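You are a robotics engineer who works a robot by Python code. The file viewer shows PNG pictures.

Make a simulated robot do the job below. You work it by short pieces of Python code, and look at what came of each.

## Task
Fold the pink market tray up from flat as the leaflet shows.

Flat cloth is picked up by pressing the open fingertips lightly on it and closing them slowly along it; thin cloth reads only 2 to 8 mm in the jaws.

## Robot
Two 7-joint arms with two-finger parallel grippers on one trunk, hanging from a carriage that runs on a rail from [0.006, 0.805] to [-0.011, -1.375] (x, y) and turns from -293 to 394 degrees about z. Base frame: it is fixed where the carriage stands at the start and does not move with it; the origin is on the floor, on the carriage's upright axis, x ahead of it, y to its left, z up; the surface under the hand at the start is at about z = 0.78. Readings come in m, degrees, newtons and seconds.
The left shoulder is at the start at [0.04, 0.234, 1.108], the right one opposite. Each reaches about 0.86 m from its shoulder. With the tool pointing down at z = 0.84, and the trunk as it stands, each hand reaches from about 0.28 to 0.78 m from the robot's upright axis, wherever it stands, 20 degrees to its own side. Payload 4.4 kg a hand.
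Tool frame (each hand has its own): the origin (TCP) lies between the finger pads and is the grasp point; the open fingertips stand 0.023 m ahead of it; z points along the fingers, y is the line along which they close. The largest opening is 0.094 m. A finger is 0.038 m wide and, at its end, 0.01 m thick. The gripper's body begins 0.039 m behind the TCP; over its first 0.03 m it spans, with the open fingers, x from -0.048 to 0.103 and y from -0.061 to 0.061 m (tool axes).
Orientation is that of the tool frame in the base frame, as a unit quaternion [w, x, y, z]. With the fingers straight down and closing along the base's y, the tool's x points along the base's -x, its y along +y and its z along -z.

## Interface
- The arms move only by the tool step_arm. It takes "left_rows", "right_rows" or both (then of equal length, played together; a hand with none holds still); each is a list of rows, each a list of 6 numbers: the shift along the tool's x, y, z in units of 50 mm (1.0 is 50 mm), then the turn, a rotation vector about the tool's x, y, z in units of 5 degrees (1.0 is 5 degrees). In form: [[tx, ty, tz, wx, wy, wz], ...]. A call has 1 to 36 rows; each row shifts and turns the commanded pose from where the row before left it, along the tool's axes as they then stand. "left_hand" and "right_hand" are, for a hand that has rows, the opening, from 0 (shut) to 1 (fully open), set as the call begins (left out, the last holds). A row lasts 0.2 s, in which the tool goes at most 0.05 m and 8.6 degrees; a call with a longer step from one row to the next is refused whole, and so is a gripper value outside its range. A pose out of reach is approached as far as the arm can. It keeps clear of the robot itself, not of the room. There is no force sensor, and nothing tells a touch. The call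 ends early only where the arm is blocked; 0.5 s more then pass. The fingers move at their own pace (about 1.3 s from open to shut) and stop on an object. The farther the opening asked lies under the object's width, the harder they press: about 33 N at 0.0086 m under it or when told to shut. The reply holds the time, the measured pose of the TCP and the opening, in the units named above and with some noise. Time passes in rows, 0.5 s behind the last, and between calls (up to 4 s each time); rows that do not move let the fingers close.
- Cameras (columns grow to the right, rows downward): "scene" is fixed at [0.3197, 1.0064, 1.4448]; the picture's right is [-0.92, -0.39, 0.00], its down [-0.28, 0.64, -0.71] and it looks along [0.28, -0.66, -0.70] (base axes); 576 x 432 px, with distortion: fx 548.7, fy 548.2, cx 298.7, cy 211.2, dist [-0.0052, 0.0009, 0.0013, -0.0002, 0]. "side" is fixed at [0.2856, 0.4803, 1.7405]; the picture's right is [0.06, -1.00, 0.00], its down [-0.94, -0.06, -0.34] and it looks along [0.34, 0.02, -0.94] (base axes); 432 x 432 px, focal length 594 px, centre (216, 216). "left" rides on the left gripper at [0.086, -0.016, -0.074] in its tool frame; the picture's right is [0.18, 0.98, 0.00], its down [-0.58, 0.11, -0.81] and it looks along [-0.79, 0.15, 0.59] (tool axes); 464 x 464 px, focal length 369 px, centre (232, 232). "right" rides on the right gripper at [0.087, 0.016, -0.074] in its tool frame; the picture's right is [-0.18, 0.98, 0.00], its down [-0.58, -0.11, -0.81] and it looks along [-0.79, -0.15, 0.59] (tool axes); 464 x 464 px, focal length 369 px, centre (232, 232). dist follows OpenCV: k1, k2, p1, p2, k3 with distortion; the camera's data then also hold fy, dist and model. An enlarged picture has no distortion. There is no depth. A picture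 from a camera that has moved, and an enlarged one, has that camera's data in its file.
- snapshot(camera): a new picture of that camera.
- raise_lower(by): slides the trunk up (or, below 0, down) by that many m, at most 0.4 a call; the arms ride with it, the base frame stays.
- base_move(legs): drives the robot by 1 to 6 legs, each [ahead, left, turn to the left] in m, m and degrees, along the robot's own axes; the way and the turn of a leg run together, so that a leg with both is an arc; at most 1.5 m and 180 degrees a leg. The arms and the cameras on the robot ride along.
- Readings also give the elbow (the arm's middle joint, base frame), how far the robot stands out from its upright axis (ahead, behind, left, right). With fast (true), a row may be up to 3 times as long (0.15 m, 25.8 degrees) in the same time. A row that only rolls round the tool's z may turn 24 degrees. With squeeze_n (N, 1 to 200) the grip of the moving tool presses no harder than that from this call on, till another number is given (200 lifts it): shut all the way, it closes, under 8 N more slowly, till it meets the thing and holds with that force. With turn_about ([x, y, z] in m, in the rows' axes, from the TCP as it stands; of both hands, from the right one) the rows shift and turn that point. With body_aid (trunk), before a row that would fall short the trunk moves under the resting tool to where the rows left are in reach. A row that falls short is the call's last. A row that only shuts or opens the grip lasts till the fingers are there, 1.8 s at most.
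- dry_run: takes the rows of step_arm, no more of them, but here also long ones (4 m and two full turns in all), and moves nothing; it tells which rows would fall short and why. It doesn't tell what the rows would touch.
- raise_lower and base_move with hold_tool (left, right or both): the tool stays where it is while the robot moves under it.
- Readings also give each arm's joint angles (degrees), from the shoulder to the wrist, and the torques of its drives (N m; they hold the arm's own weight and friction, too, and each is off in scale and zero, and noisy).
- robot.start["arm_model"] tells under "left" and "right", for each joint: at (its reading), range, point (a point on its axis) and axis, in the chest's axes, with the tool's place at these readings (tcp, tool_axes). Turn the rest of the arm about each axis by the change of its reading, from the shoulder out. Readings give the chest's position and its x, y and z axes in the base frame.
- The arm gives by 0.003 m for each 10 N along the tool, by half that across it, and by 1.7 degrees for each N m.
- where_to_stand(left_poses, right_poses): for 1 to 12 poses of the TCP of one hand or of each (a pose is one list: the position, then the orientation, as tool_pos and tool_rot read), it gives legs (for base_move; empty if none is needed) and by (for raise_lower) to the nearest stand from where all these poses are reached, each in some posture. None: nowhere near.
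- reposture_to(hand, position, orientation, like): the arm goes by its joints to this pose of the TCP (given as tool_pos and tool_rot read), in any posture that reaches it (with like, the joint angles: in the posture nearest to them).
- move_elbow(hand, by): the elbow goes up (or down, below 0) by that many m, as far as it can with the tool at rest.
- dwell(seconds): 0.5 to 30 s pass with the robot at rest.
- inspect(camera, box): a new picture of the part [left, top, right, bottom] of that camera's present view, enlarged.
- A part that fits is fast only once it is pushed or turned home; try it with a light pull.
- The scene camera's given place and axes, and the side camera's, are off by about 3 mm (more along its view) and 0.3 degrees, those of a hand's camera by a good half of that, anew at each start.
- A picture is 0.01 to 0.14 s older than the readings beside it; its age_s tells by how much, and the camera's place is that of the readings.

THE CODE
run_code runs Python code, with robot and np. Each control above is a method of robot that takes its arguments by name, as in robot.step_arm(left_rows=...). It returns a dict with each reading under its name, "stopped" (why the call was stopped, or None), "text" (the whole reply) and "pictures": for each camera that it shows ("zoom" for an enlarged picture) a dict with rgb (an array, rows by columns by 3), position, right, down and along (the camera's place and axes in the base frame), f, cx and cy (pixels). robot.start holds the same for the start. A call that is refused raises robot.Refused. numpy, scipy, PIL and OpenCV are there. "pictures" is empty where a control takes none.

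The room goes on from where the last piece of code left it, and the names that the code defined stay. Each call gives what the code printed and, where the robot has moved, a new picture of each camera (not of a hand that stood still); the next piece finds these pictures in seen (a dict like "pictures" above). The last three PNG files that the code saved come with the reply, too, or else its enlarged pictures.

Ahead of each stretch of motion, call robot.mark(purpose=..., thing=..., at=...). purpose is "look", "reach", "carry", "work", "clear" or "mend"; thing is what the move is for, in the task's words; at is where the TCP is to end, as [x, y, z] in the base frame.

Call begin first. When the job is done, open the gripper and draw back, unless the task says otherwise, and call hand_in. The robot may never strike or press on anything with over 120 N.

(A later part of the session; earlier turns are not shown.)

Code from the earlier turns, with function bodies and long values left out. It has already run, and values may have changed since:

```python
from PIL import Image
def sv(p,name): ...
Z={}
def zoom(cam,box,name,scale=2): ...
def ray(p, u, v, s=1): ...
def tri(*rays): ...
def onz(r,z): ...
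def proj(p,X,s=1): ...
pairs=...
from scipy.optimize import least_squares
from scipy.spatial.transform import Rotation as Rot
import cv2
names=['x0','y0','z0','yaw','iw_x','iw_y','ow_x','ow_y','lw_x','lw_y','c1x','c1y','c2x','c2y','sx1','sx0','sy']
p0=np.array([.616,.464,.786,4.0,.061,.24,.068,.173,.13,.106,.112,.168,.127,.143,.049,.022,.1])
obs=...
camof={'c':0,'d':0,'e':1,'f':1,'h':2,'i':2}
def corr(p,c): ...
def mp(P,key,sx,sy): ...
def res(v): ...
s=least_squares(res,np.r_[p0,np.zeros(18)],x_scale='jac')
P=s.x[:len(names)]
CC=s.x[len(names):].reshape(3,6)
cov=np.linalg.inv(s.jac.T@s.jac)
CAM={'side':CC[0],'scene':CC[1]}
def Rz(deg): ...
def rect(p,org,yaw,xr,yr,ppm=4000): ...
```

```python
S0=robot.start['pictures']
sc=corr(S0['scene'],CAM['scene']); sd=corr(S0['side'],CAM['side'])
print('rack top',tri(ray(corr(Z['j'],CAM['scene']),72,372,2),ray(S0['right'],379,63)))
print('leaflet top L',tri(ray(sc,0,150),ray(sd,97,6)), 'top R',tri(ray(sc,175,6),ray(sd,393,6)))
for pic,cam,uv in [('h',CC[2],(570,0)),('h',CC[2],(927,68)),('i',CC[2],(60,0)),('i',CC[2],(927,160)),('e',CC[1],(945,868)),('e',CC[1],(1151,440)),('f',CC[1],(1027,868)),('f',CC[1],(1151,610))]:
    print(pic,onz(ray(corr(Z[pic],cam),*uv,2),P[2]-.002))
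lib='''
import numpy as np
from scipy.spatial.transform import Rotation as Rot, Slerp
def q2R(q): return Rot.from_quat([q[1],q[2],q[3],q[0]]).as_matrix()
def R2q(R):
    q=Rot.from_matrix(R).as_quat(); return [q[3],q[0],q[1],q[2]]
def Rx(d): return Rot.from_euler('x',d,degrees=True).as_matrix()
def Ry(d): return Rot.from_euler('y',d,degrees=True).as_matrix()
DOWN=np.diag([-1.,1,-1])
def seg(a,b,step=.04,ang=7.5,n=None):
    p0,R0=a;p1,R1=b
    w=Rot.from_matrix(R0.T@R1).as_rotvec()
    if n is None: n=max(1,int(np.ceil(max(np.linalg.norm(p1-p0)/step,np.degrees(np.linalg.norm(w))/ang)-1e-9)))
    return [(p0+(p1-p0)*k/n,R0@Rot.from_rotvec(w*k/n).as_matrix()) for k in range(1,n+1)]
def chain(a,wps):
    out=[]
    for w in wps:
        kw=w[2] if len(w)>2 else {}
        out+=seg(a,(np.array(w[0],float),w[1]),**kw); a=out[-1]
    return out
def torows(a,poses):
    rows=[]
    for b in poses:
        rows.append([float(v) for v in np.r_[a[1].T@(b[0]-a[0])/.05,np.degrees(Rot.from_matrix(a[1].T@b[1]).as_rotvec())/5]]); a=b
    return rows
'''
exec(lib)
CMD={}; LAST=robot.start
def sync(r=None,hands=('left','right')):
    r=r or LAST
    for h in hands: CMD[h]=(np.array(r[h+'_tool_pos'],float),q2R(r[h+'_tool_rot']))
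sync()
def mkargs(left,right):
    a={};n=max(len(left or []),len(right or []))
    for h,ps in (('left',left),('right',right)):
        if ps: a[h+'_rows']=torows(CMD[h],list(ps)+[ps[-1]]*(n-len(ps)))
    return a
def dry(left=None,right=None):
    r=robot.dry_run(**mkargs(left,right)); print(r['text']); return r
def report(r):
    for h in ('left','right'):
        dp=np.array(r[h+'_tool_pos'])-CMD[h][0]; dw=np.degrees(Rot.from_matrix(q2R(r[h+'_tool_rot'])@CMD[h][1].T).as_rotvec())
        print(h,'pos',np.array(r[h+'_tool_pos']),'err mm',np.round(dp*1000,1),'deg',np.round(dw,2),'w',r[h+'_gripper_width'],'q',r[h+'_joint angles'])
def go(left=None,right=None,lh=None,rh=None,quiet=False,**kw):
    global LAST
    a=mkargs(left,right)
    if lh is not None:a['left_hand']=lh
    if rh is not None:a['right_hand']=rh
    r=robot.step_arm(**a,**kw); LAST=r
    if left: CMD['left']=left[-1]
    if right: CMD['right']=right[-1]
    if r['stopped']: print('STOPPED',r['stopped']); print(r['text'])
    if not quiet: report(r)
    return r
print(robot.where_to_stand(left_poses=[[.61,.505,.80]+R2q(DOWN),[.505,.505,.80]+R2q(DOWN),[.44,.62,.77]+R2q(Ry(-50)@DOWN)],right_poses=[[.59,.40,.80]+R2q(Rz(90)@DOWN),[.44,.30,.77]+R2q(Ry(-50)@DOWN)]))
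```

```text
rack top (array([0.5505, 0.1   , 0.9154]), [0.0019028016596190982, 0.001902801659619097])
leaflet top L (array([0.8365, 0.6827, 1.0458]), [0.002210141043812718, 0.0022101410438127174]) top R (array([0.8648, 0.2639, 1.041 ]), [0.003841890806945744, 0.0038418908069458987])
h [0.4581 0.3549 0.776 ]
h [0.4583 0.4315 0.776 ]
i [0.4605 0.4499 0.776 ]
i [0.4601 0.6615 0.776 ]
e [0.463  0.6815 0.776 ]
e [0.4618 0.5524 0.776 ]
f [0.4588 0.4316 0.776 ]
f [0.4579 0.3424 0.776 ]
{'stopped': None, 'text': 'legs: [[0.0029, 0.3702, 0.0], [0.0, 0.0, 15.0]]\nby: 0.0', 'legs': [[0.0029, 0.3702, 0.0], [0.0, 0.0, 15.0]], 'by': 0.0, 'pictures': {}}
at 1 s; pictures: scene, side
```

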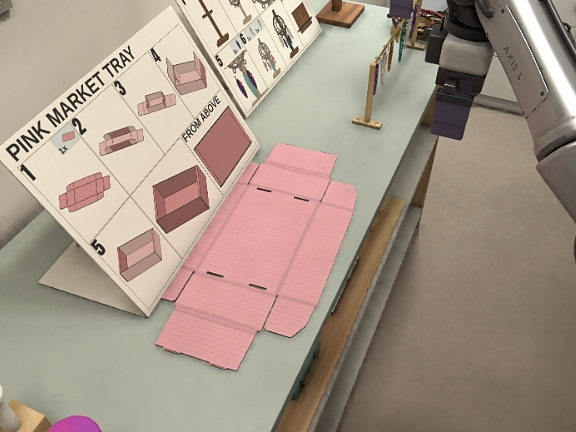

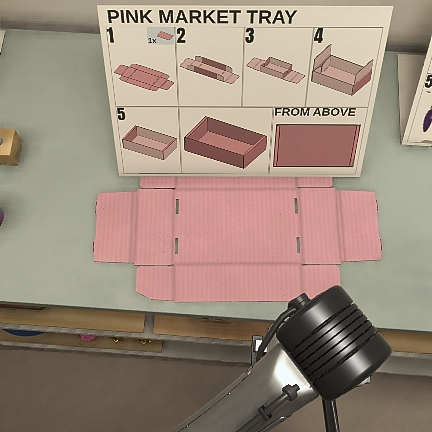

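```python
robot.mark(purpose='reach',thing='pink market tray',at=[0.367,0.848,1.063])
r=robot.base_move(legs=[[0.0035,0.46,0]]); LAST=r; print(r['text']); sync()
```

```text
time: 3.8
left_tool_pos: [0.3599, 0.8548, 1.0644]
left_tool_rot: [0.001, -0.007, 1.0, 0.0]
left_gripper_width: 0.0941
left_joint angles: [64.6, 75.5, -38.6, 125.9, 101.2, -115.2, 50.1]
left_joint torques: [9.75, 6.85, 6.29, -1.36, -0.01, 0.03, 0.06]
left_elbow: [0.1462, 1.0558, 1.0817]
right_tool_pos: [0.5199, 0.496, 1.031]
right_tool_rot: [0.0, -0.008, 1.0, 0.0]
right_gripper_width: 0.094
right_joint angles: [80.4, 7.2, -62.7, 87.3, 78.2, -115.2, 75.2]
right_joint torques: [23.69, -1.86, 11.11, 0.18, 0.14, 0.22, 0.1]
right_elbow: [0.4172, 0.2149, 1.0598]
trunk travel left (down, up): [-0.325, 0.445]
robot x, y, heading: [0.0006, 0.4634, 1.1]
stands out: [0.566, 0.094, 0.671, 0.327]
chest position: [0.0023, 0.4625, 1.1077]
chest axes: [[0.9999, 0.0152, -0.0001], [-0.0152, 0.9999, 0.0004], [0.0001, -0.0004, 1.0]]
at 4 s; pictures: scene, right, left, side
```

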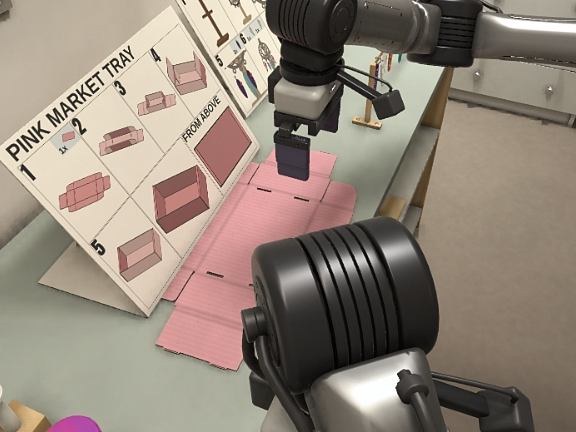

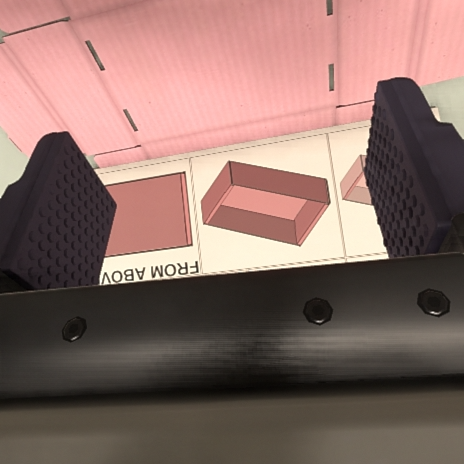

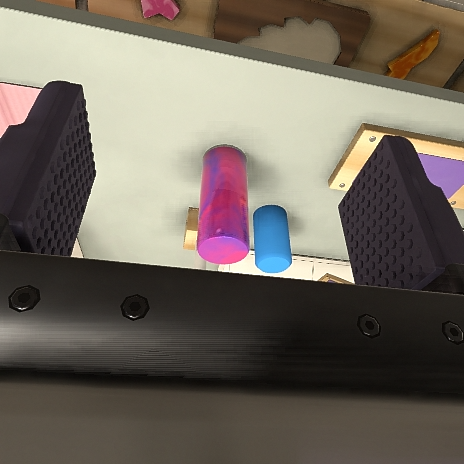

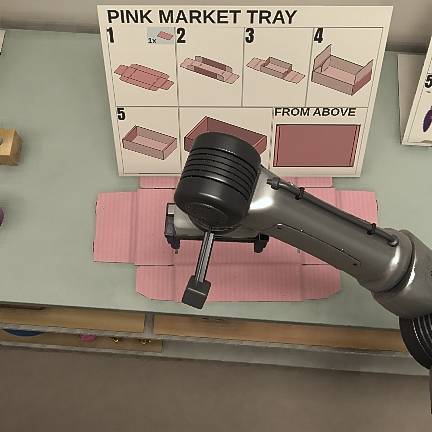

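```python
zoom('right',[40,10,200,170],'m'); zoom('right',[240,0,400,160],'n'); zoom('scene',[250,0,450,200],'o')
S1=dict(seen)
print(onz(ray(seen['left'],226,160),.776), onz(ray(seen['left'],270,215),.776))
```

```text
[0.6026 0.8966 0.776 ] [0.7013 0.9851 0.776 ]
at 4 s; pictures: m.png, n.png, o.png
```

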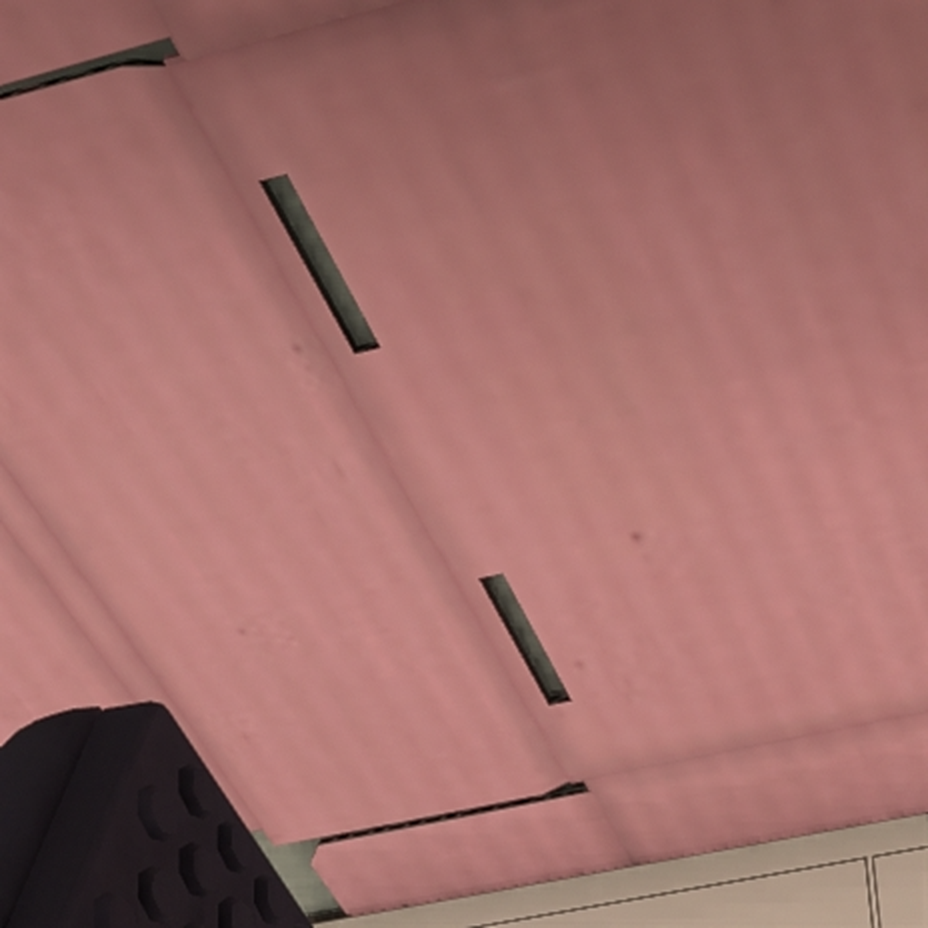

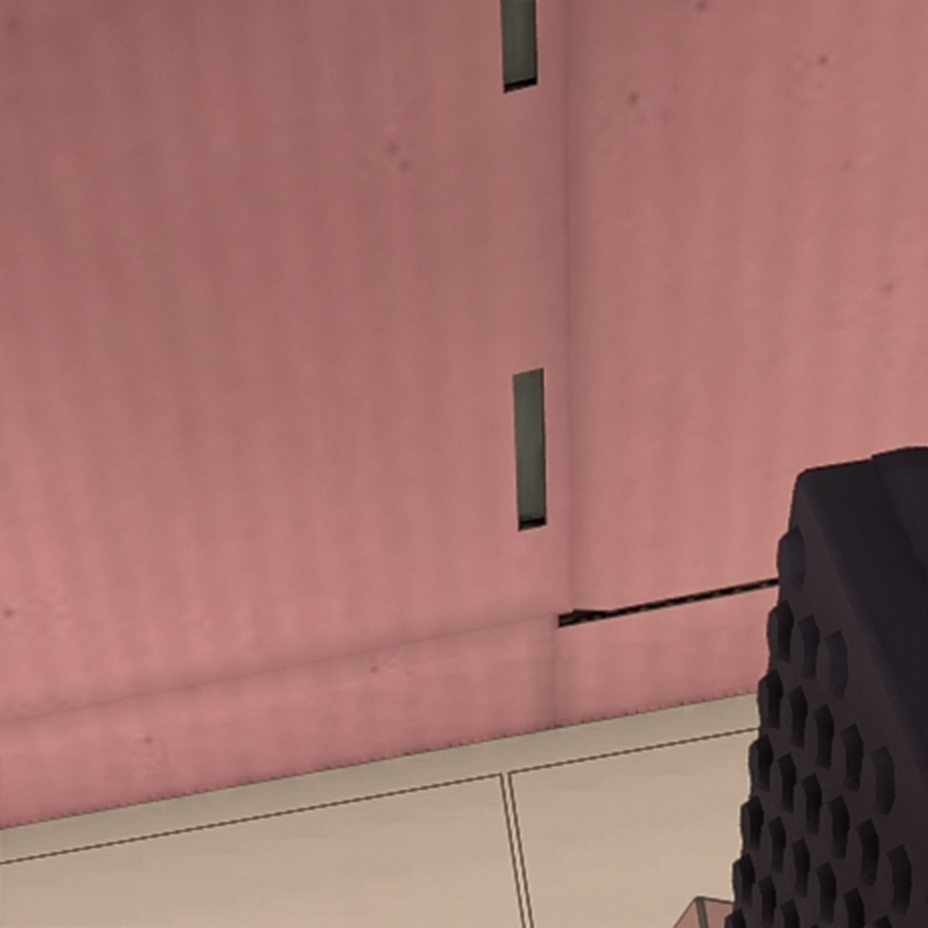

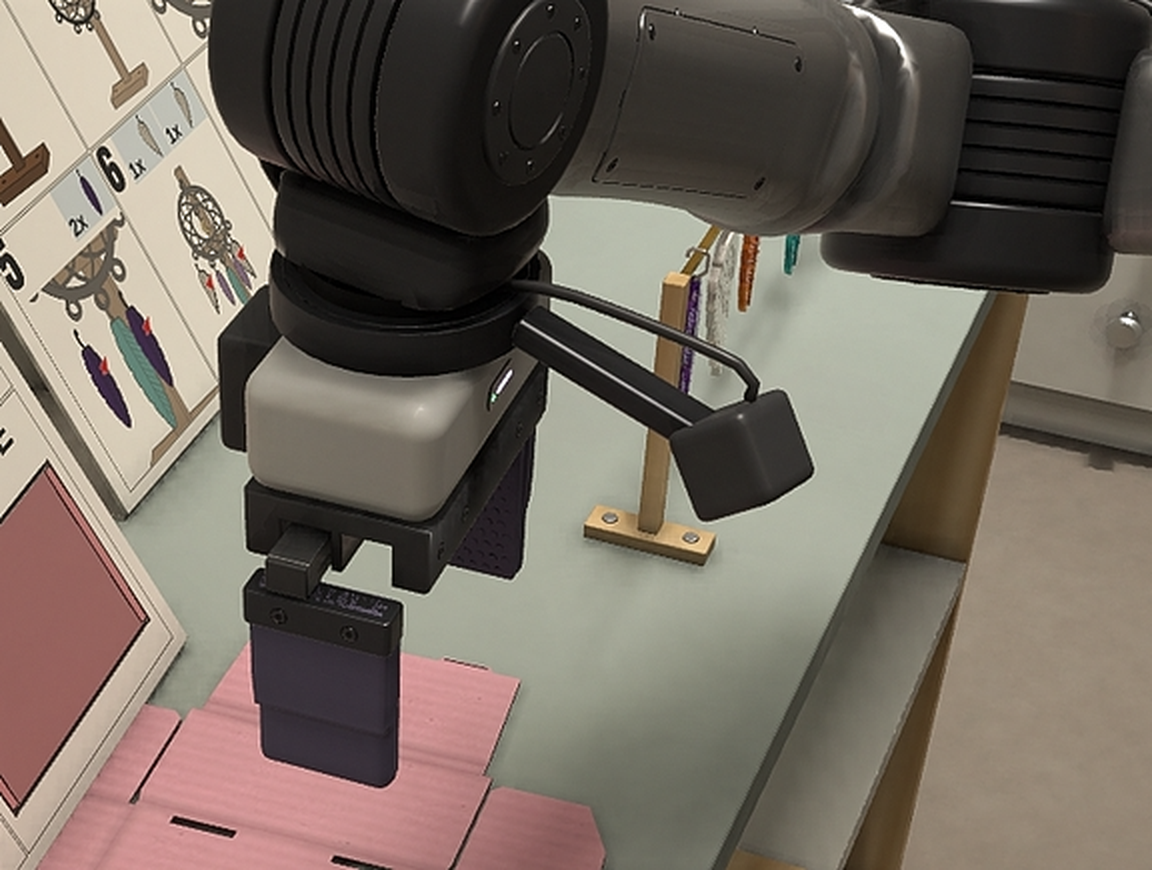

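```python
obs+=[('m',287,174,'s1',-1,-1),('m',571,701,'s1',1,-1),('m',274,844,'ow',1,-1),('n',519,531,'s1',1,1),('m',380,347,'s0',-1,-1),('m',502,574,'s0',1,-1),('n',504,93,'s0',-1,1),('n',513,375,'s0',1,1),
 ('c',532,347,'s0',1,1),('c',530,475,'s0',-1,1),('e',541,266,'s0',1,1),('e',689,310,'s0',-1,1),('h',560,529,'s0',-1,-1),('h',558,640,'s0',1,-1)]
camof.update(m=3,n=3)
_mp=mp
def mp(P,key,sx,sy):
    if key=='s0':
        Q=np.array(P); Q[14]=Q[15]; return _mp(Q,'s1',sx,sy)
    return _mp(P,key,sx,sy)
def res(v):
    P=v[:len(names)];C=v[len(names):].reshape(4,6);r=[]
    for pic,u,vv,key,sx,sy in obs:
        r+=list((proj(corr(Z[pic],C[camof[pic]]),mp(P,key,sx,sy),2)-[u,vv])/1.0)
    for i,s in enumerate([1,1,.55,.55]):
        r+=list(C[i,:3]/(.0025*s))+list(C[i,3:]/np.radians(.25*s))
    return np.array(r)
s=least_squares(res,np.r_[P,np.zeros(24)],x_scale='jac')
P=s.x[:len(names)];CC=s.x[len(names):].reshape(4,6)
cov=np.linalg.inv(s.jac.T@s.jac)
for n,a,e in list(zip(names,P,np.sqrt(np.diag(cov)))): print(n,round(a,4),round(e,4),end='; ')
print(CC[:,:3],np.degrees(CC[:,3:])); print(np.sqrt(np.mean(s.fun[:2*len(obs)]**2)),np.abs(s.fun[:2*len(obs)]).max())
CAM={'side':CC[0],'scene':CC[1]}
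B={'o':P[:3].copy(),'yaw':P[3]}
def W(X,Y,Zz=0): return B['o']+Rz(B['yaw'])@np.array([X,Y,Zz])/1000
def RB(R): return Rz(B['yaw'])@R
Lp=chain(CMD['left'],[(W(-60,130,200),RB(DOWN),dict(step=.045)),(W(-10,50,90),RB(DOWN)),(W(0,40,23+20),RB(DOWN),dict(step=.025))])
Rp=chain(CMD['right'],[([.53,.31,.98],Rz(50)@DOWN),([.54,.30,.92],Rz(90)@DOWN)])
print(len(Lp),len(Rp)); dry(Lp,Rp)
```

```text
x0 0.6123 0.0013; y0 0.4658 0.001; z0 0.7819 0.0016; yaw 3.8951 0.085; iw_x 0.0609 0.0002; iw_y 0.2392 0.0007; ow_x 0.068 0.0002; ow_y 0.1722 0.0005; lw_x 0.1298 0.0004; lw_y 0.1056 0.0003; c1x 0.1121 0.0004; c1y 0.1674 0.0005; c2x 0.1254 0.0004; c2y 0.1422 0.0005; sx1 0.0492 0.0002; sx0 0.0213 0.0001; sy 0.0997 0.0003; [[ 0.0013  0.0014 -0.0049]
 [ 0.0001  0.0026  0.0011]
 [-0.0021 -0.0004  0.0032]
 [ 0.0017 -0.0008 -0.002 ]] [[-0.0322  0.2121  0.1213]
 [ 0.1107  0.498  -0.1466]
 [-0.1209  0.3171 -0.0055]
 [-0.0505  0.0826  0.0808]]
0.8727972381089284 2.267227064985036
14 13
every row is in reach
at 4 s; pictures: scene, side
```

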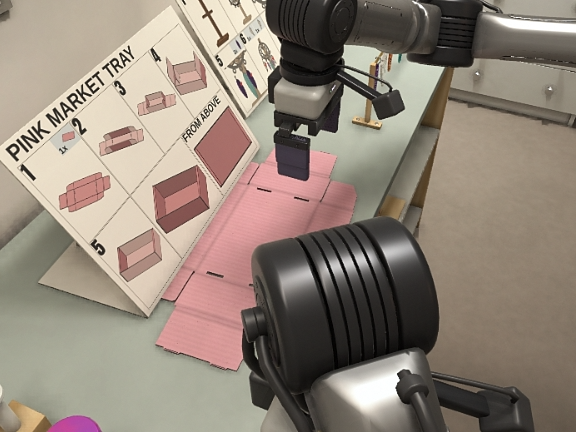

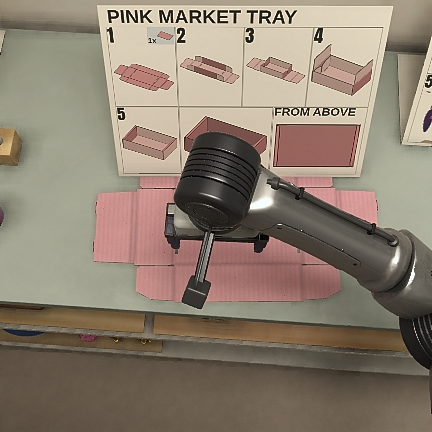

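```python
robot.mark(purpose='reach',thing='pink market tray',at=list(Lp[-1][0]))
r=go(Lp,Rp); print(r['text'])
```

```text
left pos [0.6113 0.5076 0.8247] err mm [ 1.8  1.9 -0.2] deg [ 0.1   0.35 -0.11] w 0.0941 q [74.9, 12.7, -84.4, 68.3, 75.8, -86.9, 58.2]
right pos [0.5432 0.299  0.9197] err mm [ 3.2 -1.  -0.3] deg [ 0.16 -0.    0.16] w 0.094 q [81.9, 38.1, -82.9, 99.7, 84.1, -93.1, -28.2]
time: 7.1
left_tool_pos: [0.6113, 0.5076, 0.8247]
left_tool_rot: [-0.003, -0.033, 0.999, 0.001]
left_gripper_width: 0.0941
left_joint angles: [74.9, 12.7, -84.4, 68.3, 75.8, -86.9, 58.2]
left_joint torques: [21.9, 0.45, 6.93, 1.74, -0.1, 0.04, 0.11]
left_elbow: [0.3998, 0.7546, 1.0155]
right_tool_pos: [0.5432, 0.299, 0.9197]
right_tool_rot: [-0.001, 0.708, -0.706, -0.001]
right_gripper_width: 0.094
right_joint angles: [81.9, 38.1, -82.9, 99.7, 84.1, -93.1, -28.2]
right_joint torques: [22.14, 0.37, 12.3, -1.05, 0.06, 0.34, 0.14]
right_elbow: [0.3621, 0.0258, 1.066]
left joints allow a turn about the tool's z of: [230.0, -150.0]
right joints allow a turn about the tool's z of: [200.0, -140.0]
trunk travel left (down, up): [-0.325, 0.445]
robot x, y, heading: [0.0006, 0.4637, 1.1]
stands out: [0.664, 0.094, 0.36, 0.513]
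chest position: [0.0021, 0.4619, 1.1072]
chest axes: [[0.9999, 0.015, 0.0001], [-0.015, 0.9999, -0.0002], [-0.0001, 0.0002, 1.0]]
at 7 s; pictures: scene, right, left, side
```

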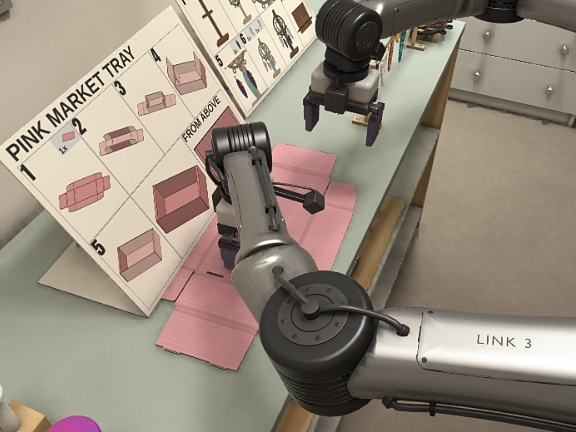

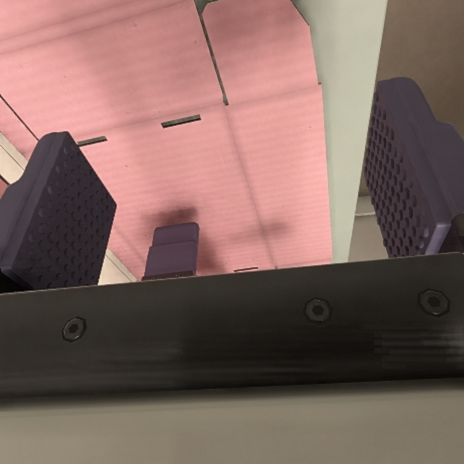

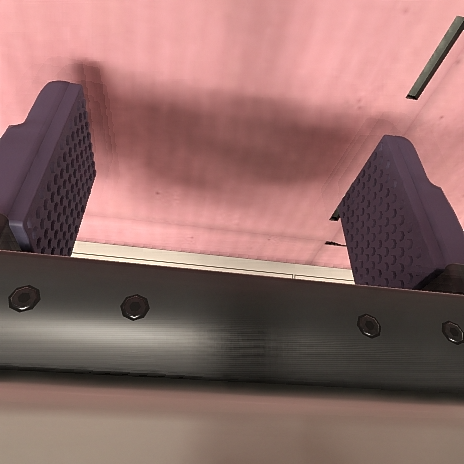

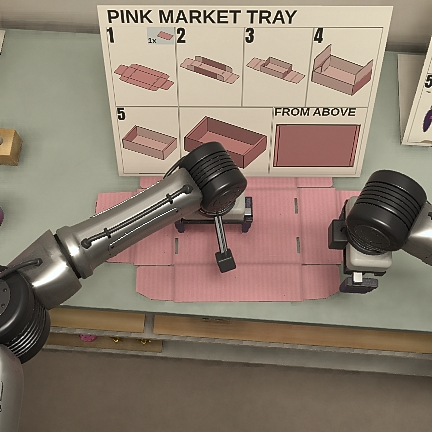

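```python
rs=[robot.snapshot(camera='left') for _ in range(6)]
print(rs[0].keys()); print(rs[0]['text'])
for r in rs:
    print(r.get('time'),r.get('left_tool_pos'),r.get('left_tool_rot'),r.get('left_joint torques'),r['pictures']['left']['position'],r['pictures']['left']['along'])
```

```text
dict_keys(['stopped', 'text', 'taken', 'pictures'])
taken
None None None None [0.5261 0.4872 0.8991] [ 0.7782  0.2013 -0.5949]
None None None None [0.5261 0.4872 0.8991] [ 0.7782  0.2013 -0.5949]
None None None None [0.5261 0.4872 0.8991] [ 0.7782  0.2013 -0.5949]
None None None None [0.5261 0.4872 0.8991] [ 0.7782  0.2013 -0.5949]
None None None None [0.5261 0.4872 0.8991] [ 0.7782  0.2013 -0.5949]
None None None None [0.5261 0.4872 0.8991] [ 0.7782  0.2013 -0.5949]
at 7 s; pictures: none, as the robot has not moved
```

```python
def blend(h,k=.7,r=None):
    r=r or LAST; p,R=CMD[h]
    w=Rot.from_matrix(q2R(r[h+'_tool_rot'])@R.T).as_rotvec()
    CMD[h]=(p+k*(np.array(r[h+'_tool_pos'])-p),Rot.from_rotvec(k*w).as_matrix()@R)
blend('left');blend('right')
AM=robot.start['arm_model']
def fk(h,q,r=None):
    r=r or LAST; m=AM[h]; R=np.eye(3); t=np.zeros(3); pts=[];ax=[]
    for i in range(7):
        a=R@np.array(m['axis'][i]); p=R@np.array(m['point'][i])+t; pts.append(p);ax.append(a)
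        Ri=Rot.from_rotvec(a/np.linalg.norm(a)*np.radians(q[i]-m['at'][i])).as_matrix()
        R=Ri@R; t=Ri@(t-p)+p
    C=np.array(r['chest axes']).T; c=np.array(r['chest position'])
    return C@(R@np.array(m['tcp'])+t)+c, C@R@np.array(m['tool_axes']).T, np.array(pts)@C.T+c, np.array(ax)@C.T
def force(h,r0,r1):
    p,R,pts,ax=fk(h,r1[h+'_joint angles'],r1); tip=p+R[:,2]*.023
    J=np.array([np.cross(ax[i],tip-pts[i]) for i in range(7)])
    d=np.array(r1[h+'_joint torques'])-np.array(r0[h+'_joint torques']); w=1/np.array([.5,.5,.4,.4,.1,.1,.1])
    return -np.linalg.lstsq(J*w[:,None],d*w,rcond=None)[0]  # force on the hand
r0=LAST
robot.mark(purpose='reach',thing='pink market tray',at=list(W(0,40,20.5)))
r=go(chain(CMD['left'],[(W(0,40,28),RB(DOWN),dict(n=1)),(W(0,40,20.5),RB(DOWN),dict(n=2))]))
print(force('left',r0,r), r['left_joint torques'], fk('left',r['left_joint angles'])[0], r['chest position'])
```

```text
left pos [0.6118 0.506  0.8074] err mm [2.3 0.3 5. ] deg [-0.11 -0.12  0.23] w 0.0939 q [73.4, 12.2, -84.8, 67.4, 74.3, -85.2, 58.4]
right pos [0.5425 0.3003 0.9189] err mm [ 0.3  1.  -0.9] deg [ 0.05  0.   -0.03] w 0.094 q [81.9, 38.1, -82.9, 99.7, 84.1, -93.1, -28.1]
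[-5.3515  1.9095 13.8973] [15.55, 0.71, 3.94, -0.62, -0.67, 0.88, -0.01] [0.6104 0.5066 0.8067] [0.0029, 0.4625, 1.1075]
at 8 s; pictures: scene, left, side
```

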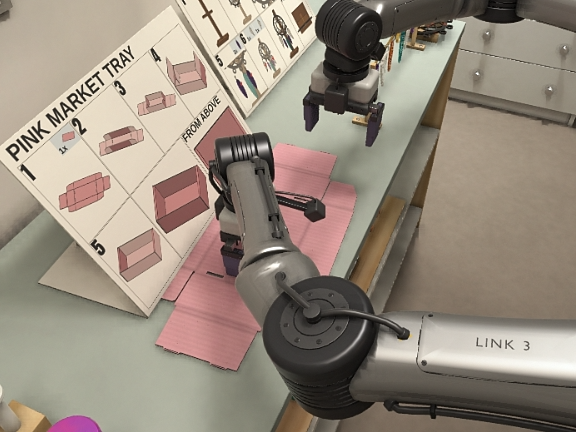

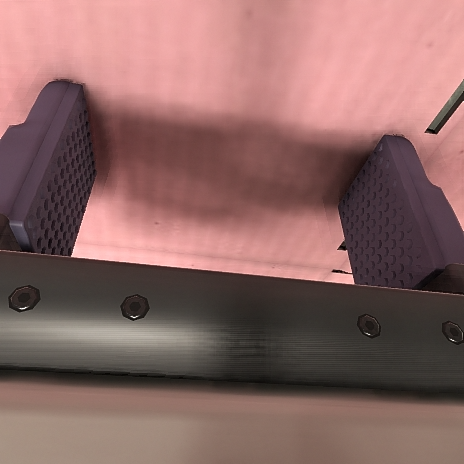

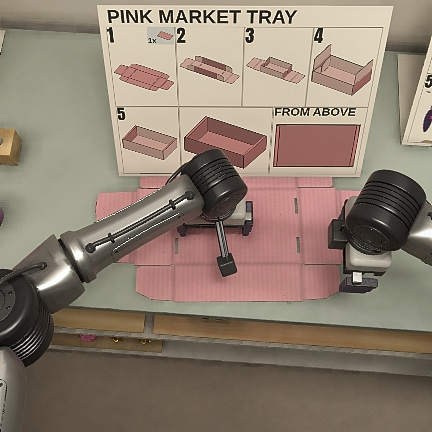

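```python
E=[]
for pic,cam,uv in [('h',CC[2],(570,0)),('h',CC[2],(927,68)),('i',CC[2],(60,0)),('i',CC[2],(927,160)),('e',CC[1],(945,868)),('e',CC[1],(1151,440)),('f',CC[1],(1027,868)),('f',CC[1],(1151,610))]:
    E.append(onz(ray(corr(Z[pic],cam),*uv,2),.780))
E=np.array(E);print(E[:,:2].T)
rfree=r0
p,R=CMD['left']; pL0=p.copy()
tgt=p+[-.03,0,.002]
robot.mark(purpose='carry',thing='pink market tray',at=[.503,.506,.805])
r=go(chain(CMD['left'],[(p+[-.004,0,.002],R,dict(n=1)),(tgt,Rz(-1.2)@R,dict(n=3))]))
print(force('left',r0,r))
```

```text
[[0.4556 0.4559 0.458  0.4577 0.4608 0.4594 0.4564 0.4554]
 [0.3563 0.4325 0.4507 0.6614 0.6815 0.553  0.4327 0.344 ]]
left pos [0.5823 0.5038 0.8064] err mm [ 2.8 -1.9  2. ] deg [ 0.13 -0.8   0.4 ] w 0.0939 q [72.4, 15.3, -85.0, 76.5, 72.8, -86.0, 63.3]
right pos [0.5428 0.2984 0.9203] err mm [ 0.6 -0.9  0.5] deg [ 0.05  0.   -0.03] w 0.094 q [81.9, 38.1, -82.9, 99.7, 84.1, -93.1, -28.1]
[2.9158 0.2954 9.0686]
at 9 s; pictures: scene, left, side
```

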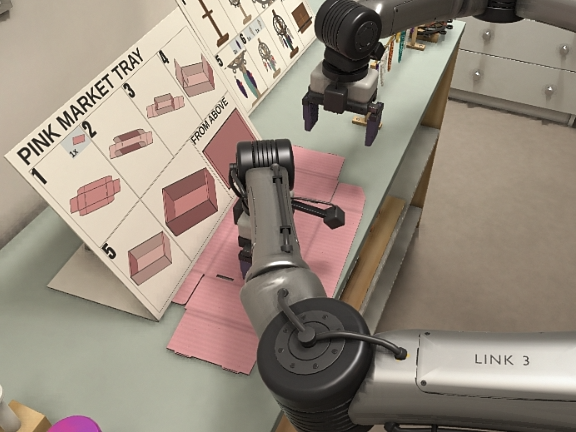

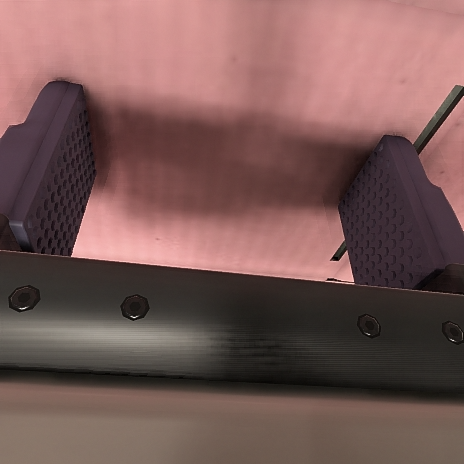

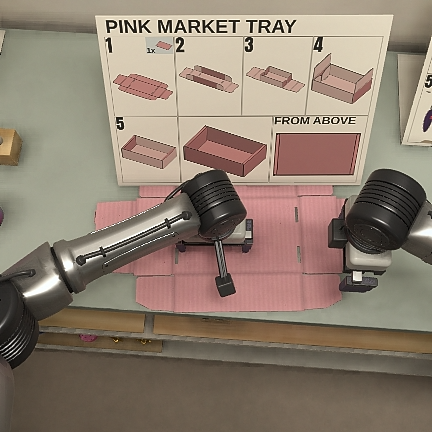

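```python
zoom('side',[80,150,240,310],'c2'); zoom('side',[235,160,395,320],'d2'); zoom('scene',[30,210,230,360],'g2')
```

```text
at 10 s; pictures: c2.png, d2.png, g2.png
```

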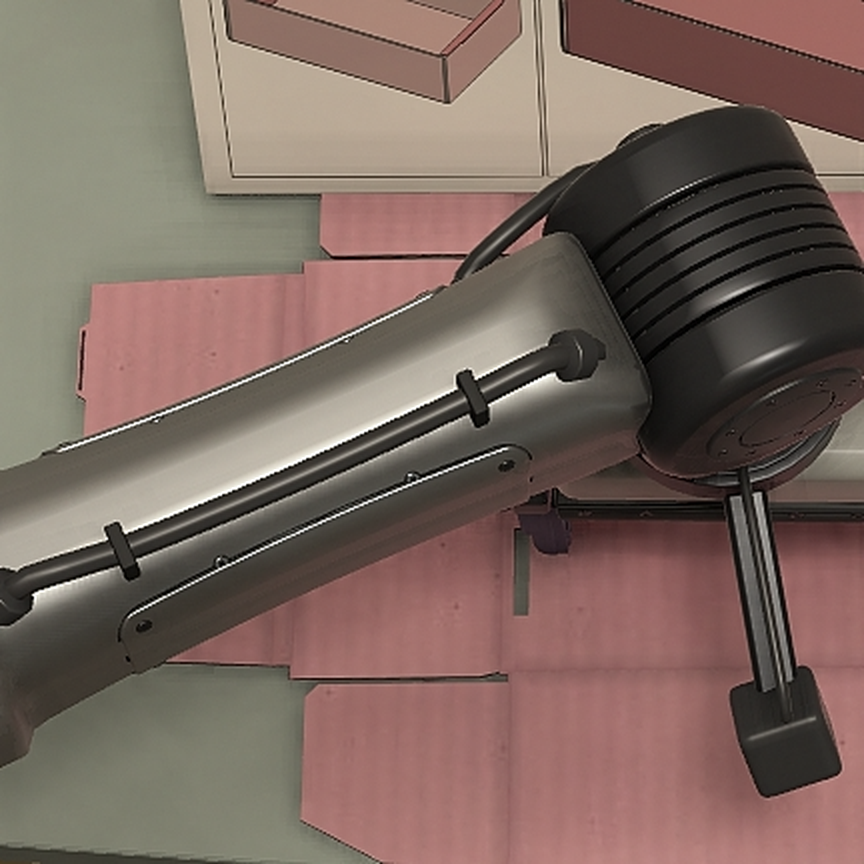

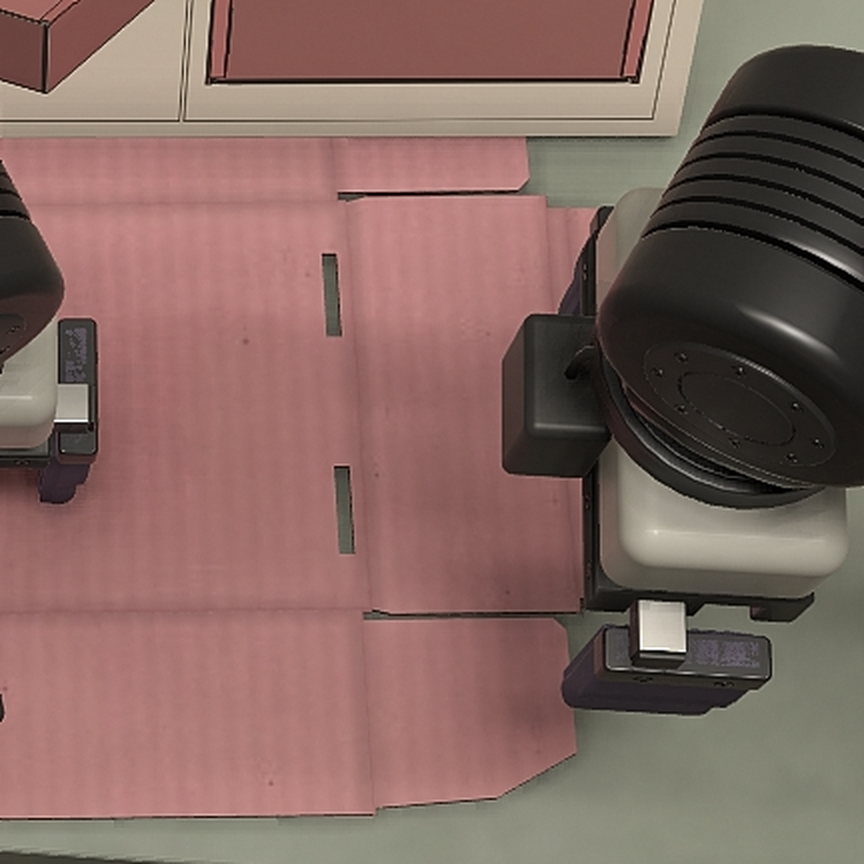

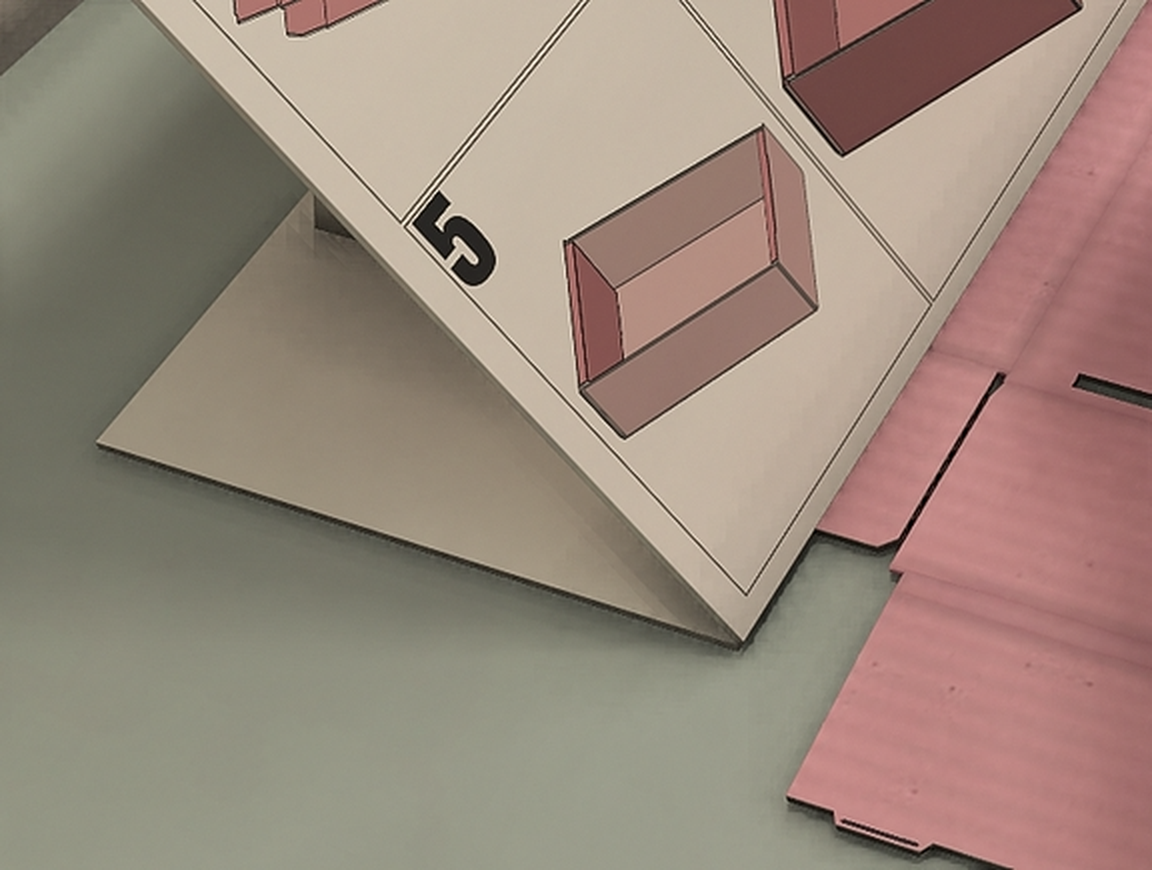

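```python
zoom('scene',[145,285,193,327],'a'); zoom('scene',[240,135,288,177],'b'); zoom('right',[0,120,80,200],'c3')
print(Z['a']['f'])
```

```text
5683.0
at 10 s; pictures: a.png, b.png, c3.png
```

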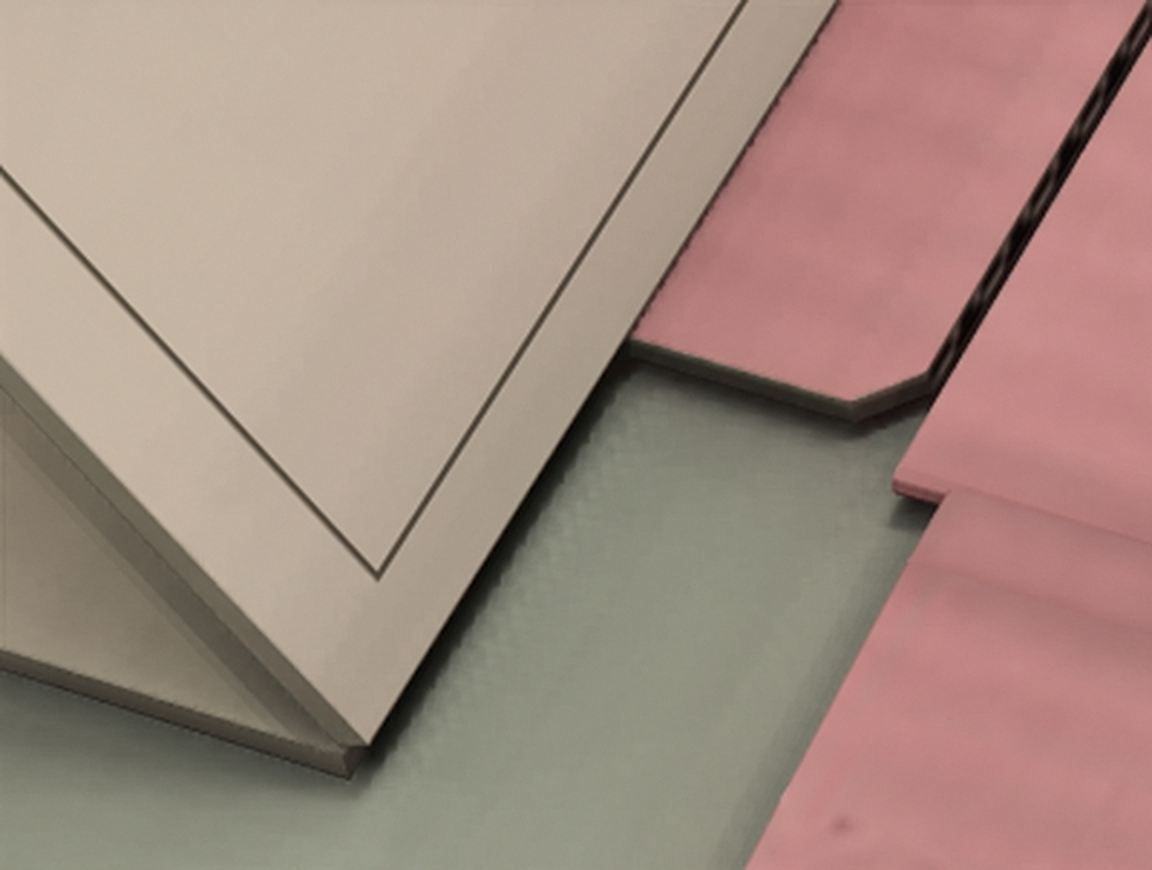

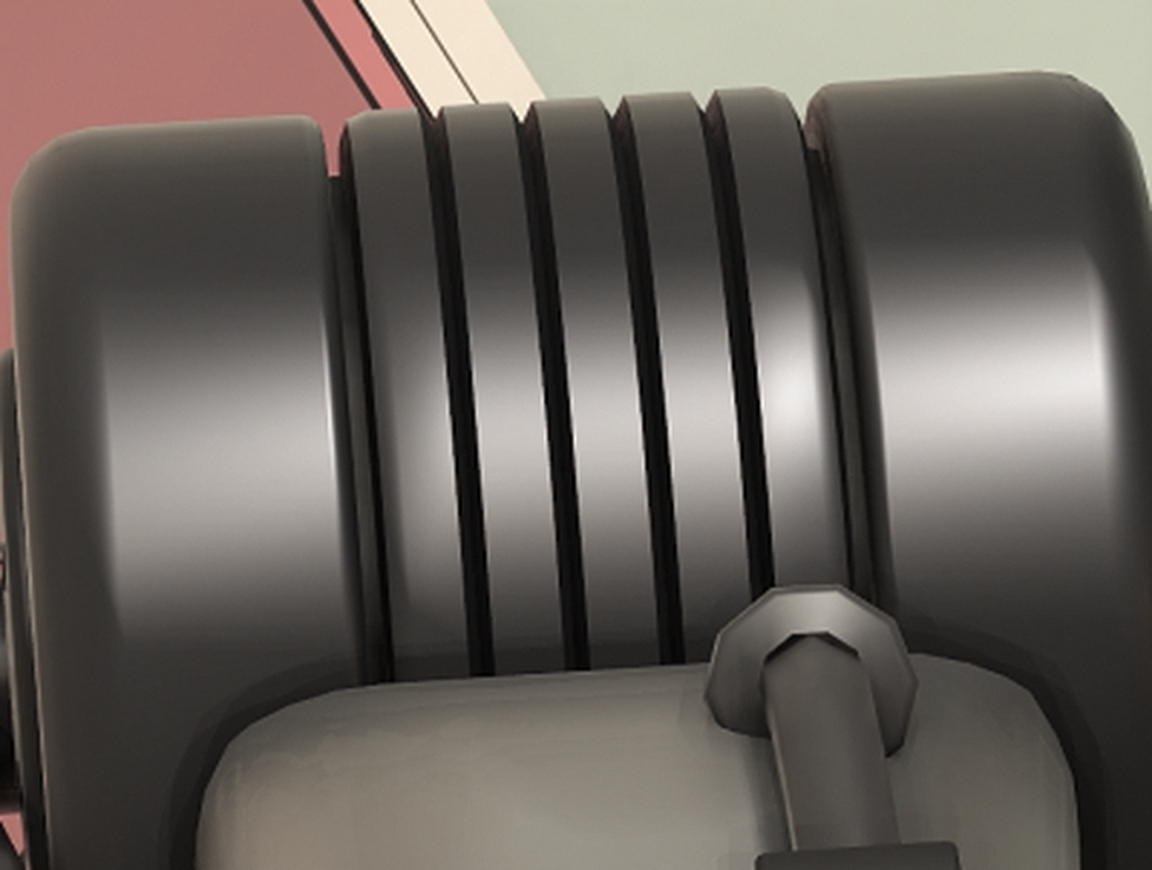

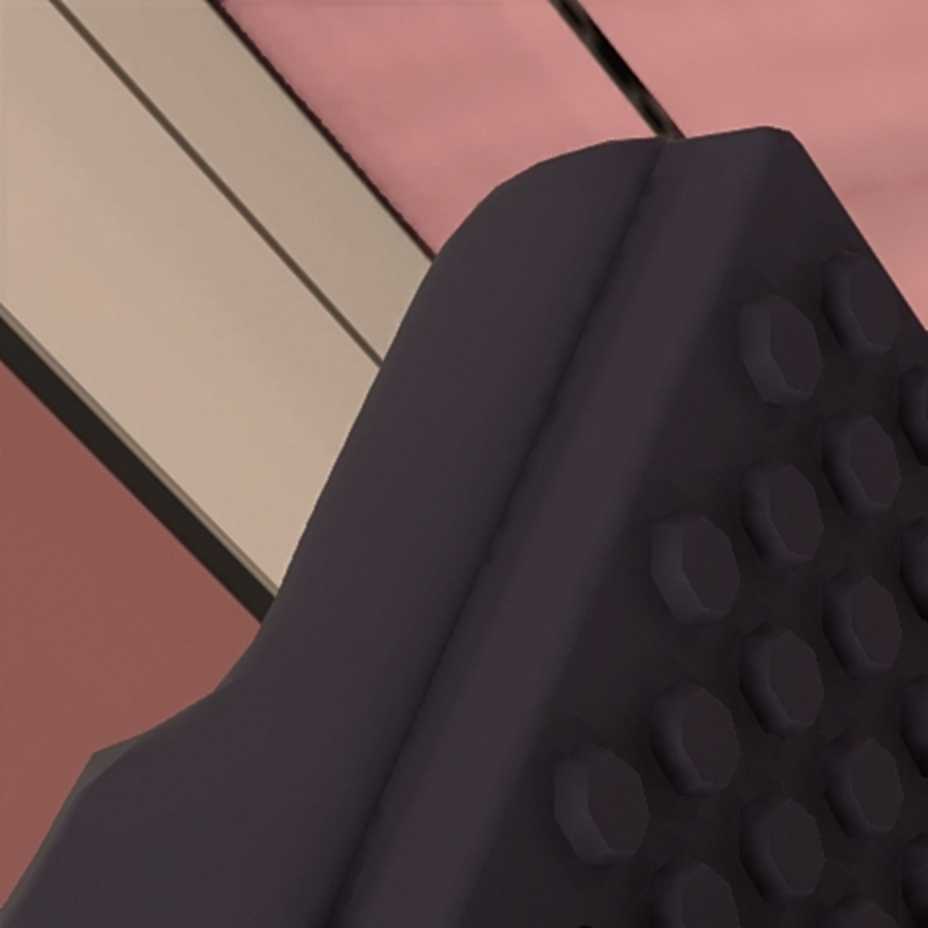

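```python
def boxpts(x,y,z):
    return np.array([[a,b,c] for a in x for b in y for c in z],float)/1000
def gparts(h,w):
    w=w*500; s=1 if h=='right' else -1; parts={}
    for sg,n in ((1,'p'),(-1,'m')):
        parts['tip'+n]=boxpts((-19,19),(sg*w,sg*(w+10)),(23,5))
        parts['fin'+n]=boxpts((-19,19),(sg*w,sg*(w+14)),(5,-33))
    parts['rail']=boxpts((-12,12),(-w-14,w+14),(-33,-48))
    parts['low']=boxpts((-25,25),(-45,45),(-39,-55))
    parts['grey']=boxpts((-27,27),(-45,45),(-55,-85))
    parts['box']=boxpts((-48,-27),(-20,20),(-52,-90))
    a=np.linspace(0,2*np.pi,9)[:-1]
    parts['neck']=np.array([[40*np.cos(t),40*np.sin(t),z] for z in (-85,-125) for t in a])/1000
    al=np.array([-.79,-.15*s,.59]);ri=np.array([-.18*s,.98,0]);dn=np.cross(al,ri)
    c=np.array([86.5,16*s,-74])
    parts['cam']=np.array([c+al*i+ri*j+dn*k for i in (-22,3) for j in (-13,13) for k in (-13,13)])/1000
    parts['stalk']=np.array([p+[0,j,k] for p in (np.array([35,7*s,-97.]),np.array([88,16*s,-84.])) for j in (-5,5) for k in (-5,10)])/1000
    parts['wrist']=np.array([[56*np.cos(t)*rr,56*np.sin(t)*rr,z] for z,rr in ((-120,.7),(-162,1.05),(-205,.7)) for t in a])/1000
    return parts
def gworld(h,pose,w): return {k:v@pose[1].T+pose[0] for k,v in gparts(h,w).items()}
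from scipy.spatial import ConvexHull
def drawparts(im,p,parts,s,col=(0,255,0)):
    for k,v in parts.items():
        if np.any((v-np.array(p['position']))@np.array(p['along'])<.005): continue
        uv=proj(p,v,s); hull=cv2.convexHull(uv.astype(np.float32)).astype(np.int32); cv2.polylines(im,[hull],True,col,1,cv2.LINE_AA)
    return im
def big(p,s=2): return cv2.resize(np.asarray(p['rgb']).astype(np.uint8),None,fx=s,fy=s,interpolation=cv2.INTER_CUBIC)
def meas(h,r=None):
    r=r or LAST; return np.array(r[h+'_tool_pos']),q2R(r[h+'_tool_rot'])
im=drawparts(big(Z['o']),corr(Z['o'],CAM['scene']),gworld('right',(np.array([0.5199,0.496,1.031]),q2R([0,-0.008,1,0])),.094),2); Image.fromarray(im).save('a.png')
p=zoom('side',[140,150,420,330],'b',3); im=big(p,3)
for h in ('left','right'): drawparts(im,corr(p,CAM['side']),gworld(h,meas(h),.094),3)
Image.fromarray(im).save('b.png')
p=zoom('scene',[280,0,420,150],'cc',2); im=big(p,2)
drawparts(im,corr(p,CAM['scene']),gworld('right',meas('right'),.094),2);Image.fromarray(im).save('cc.png')
```

```text
at 10 s; pictures: a.png, b.png, cc.png
```

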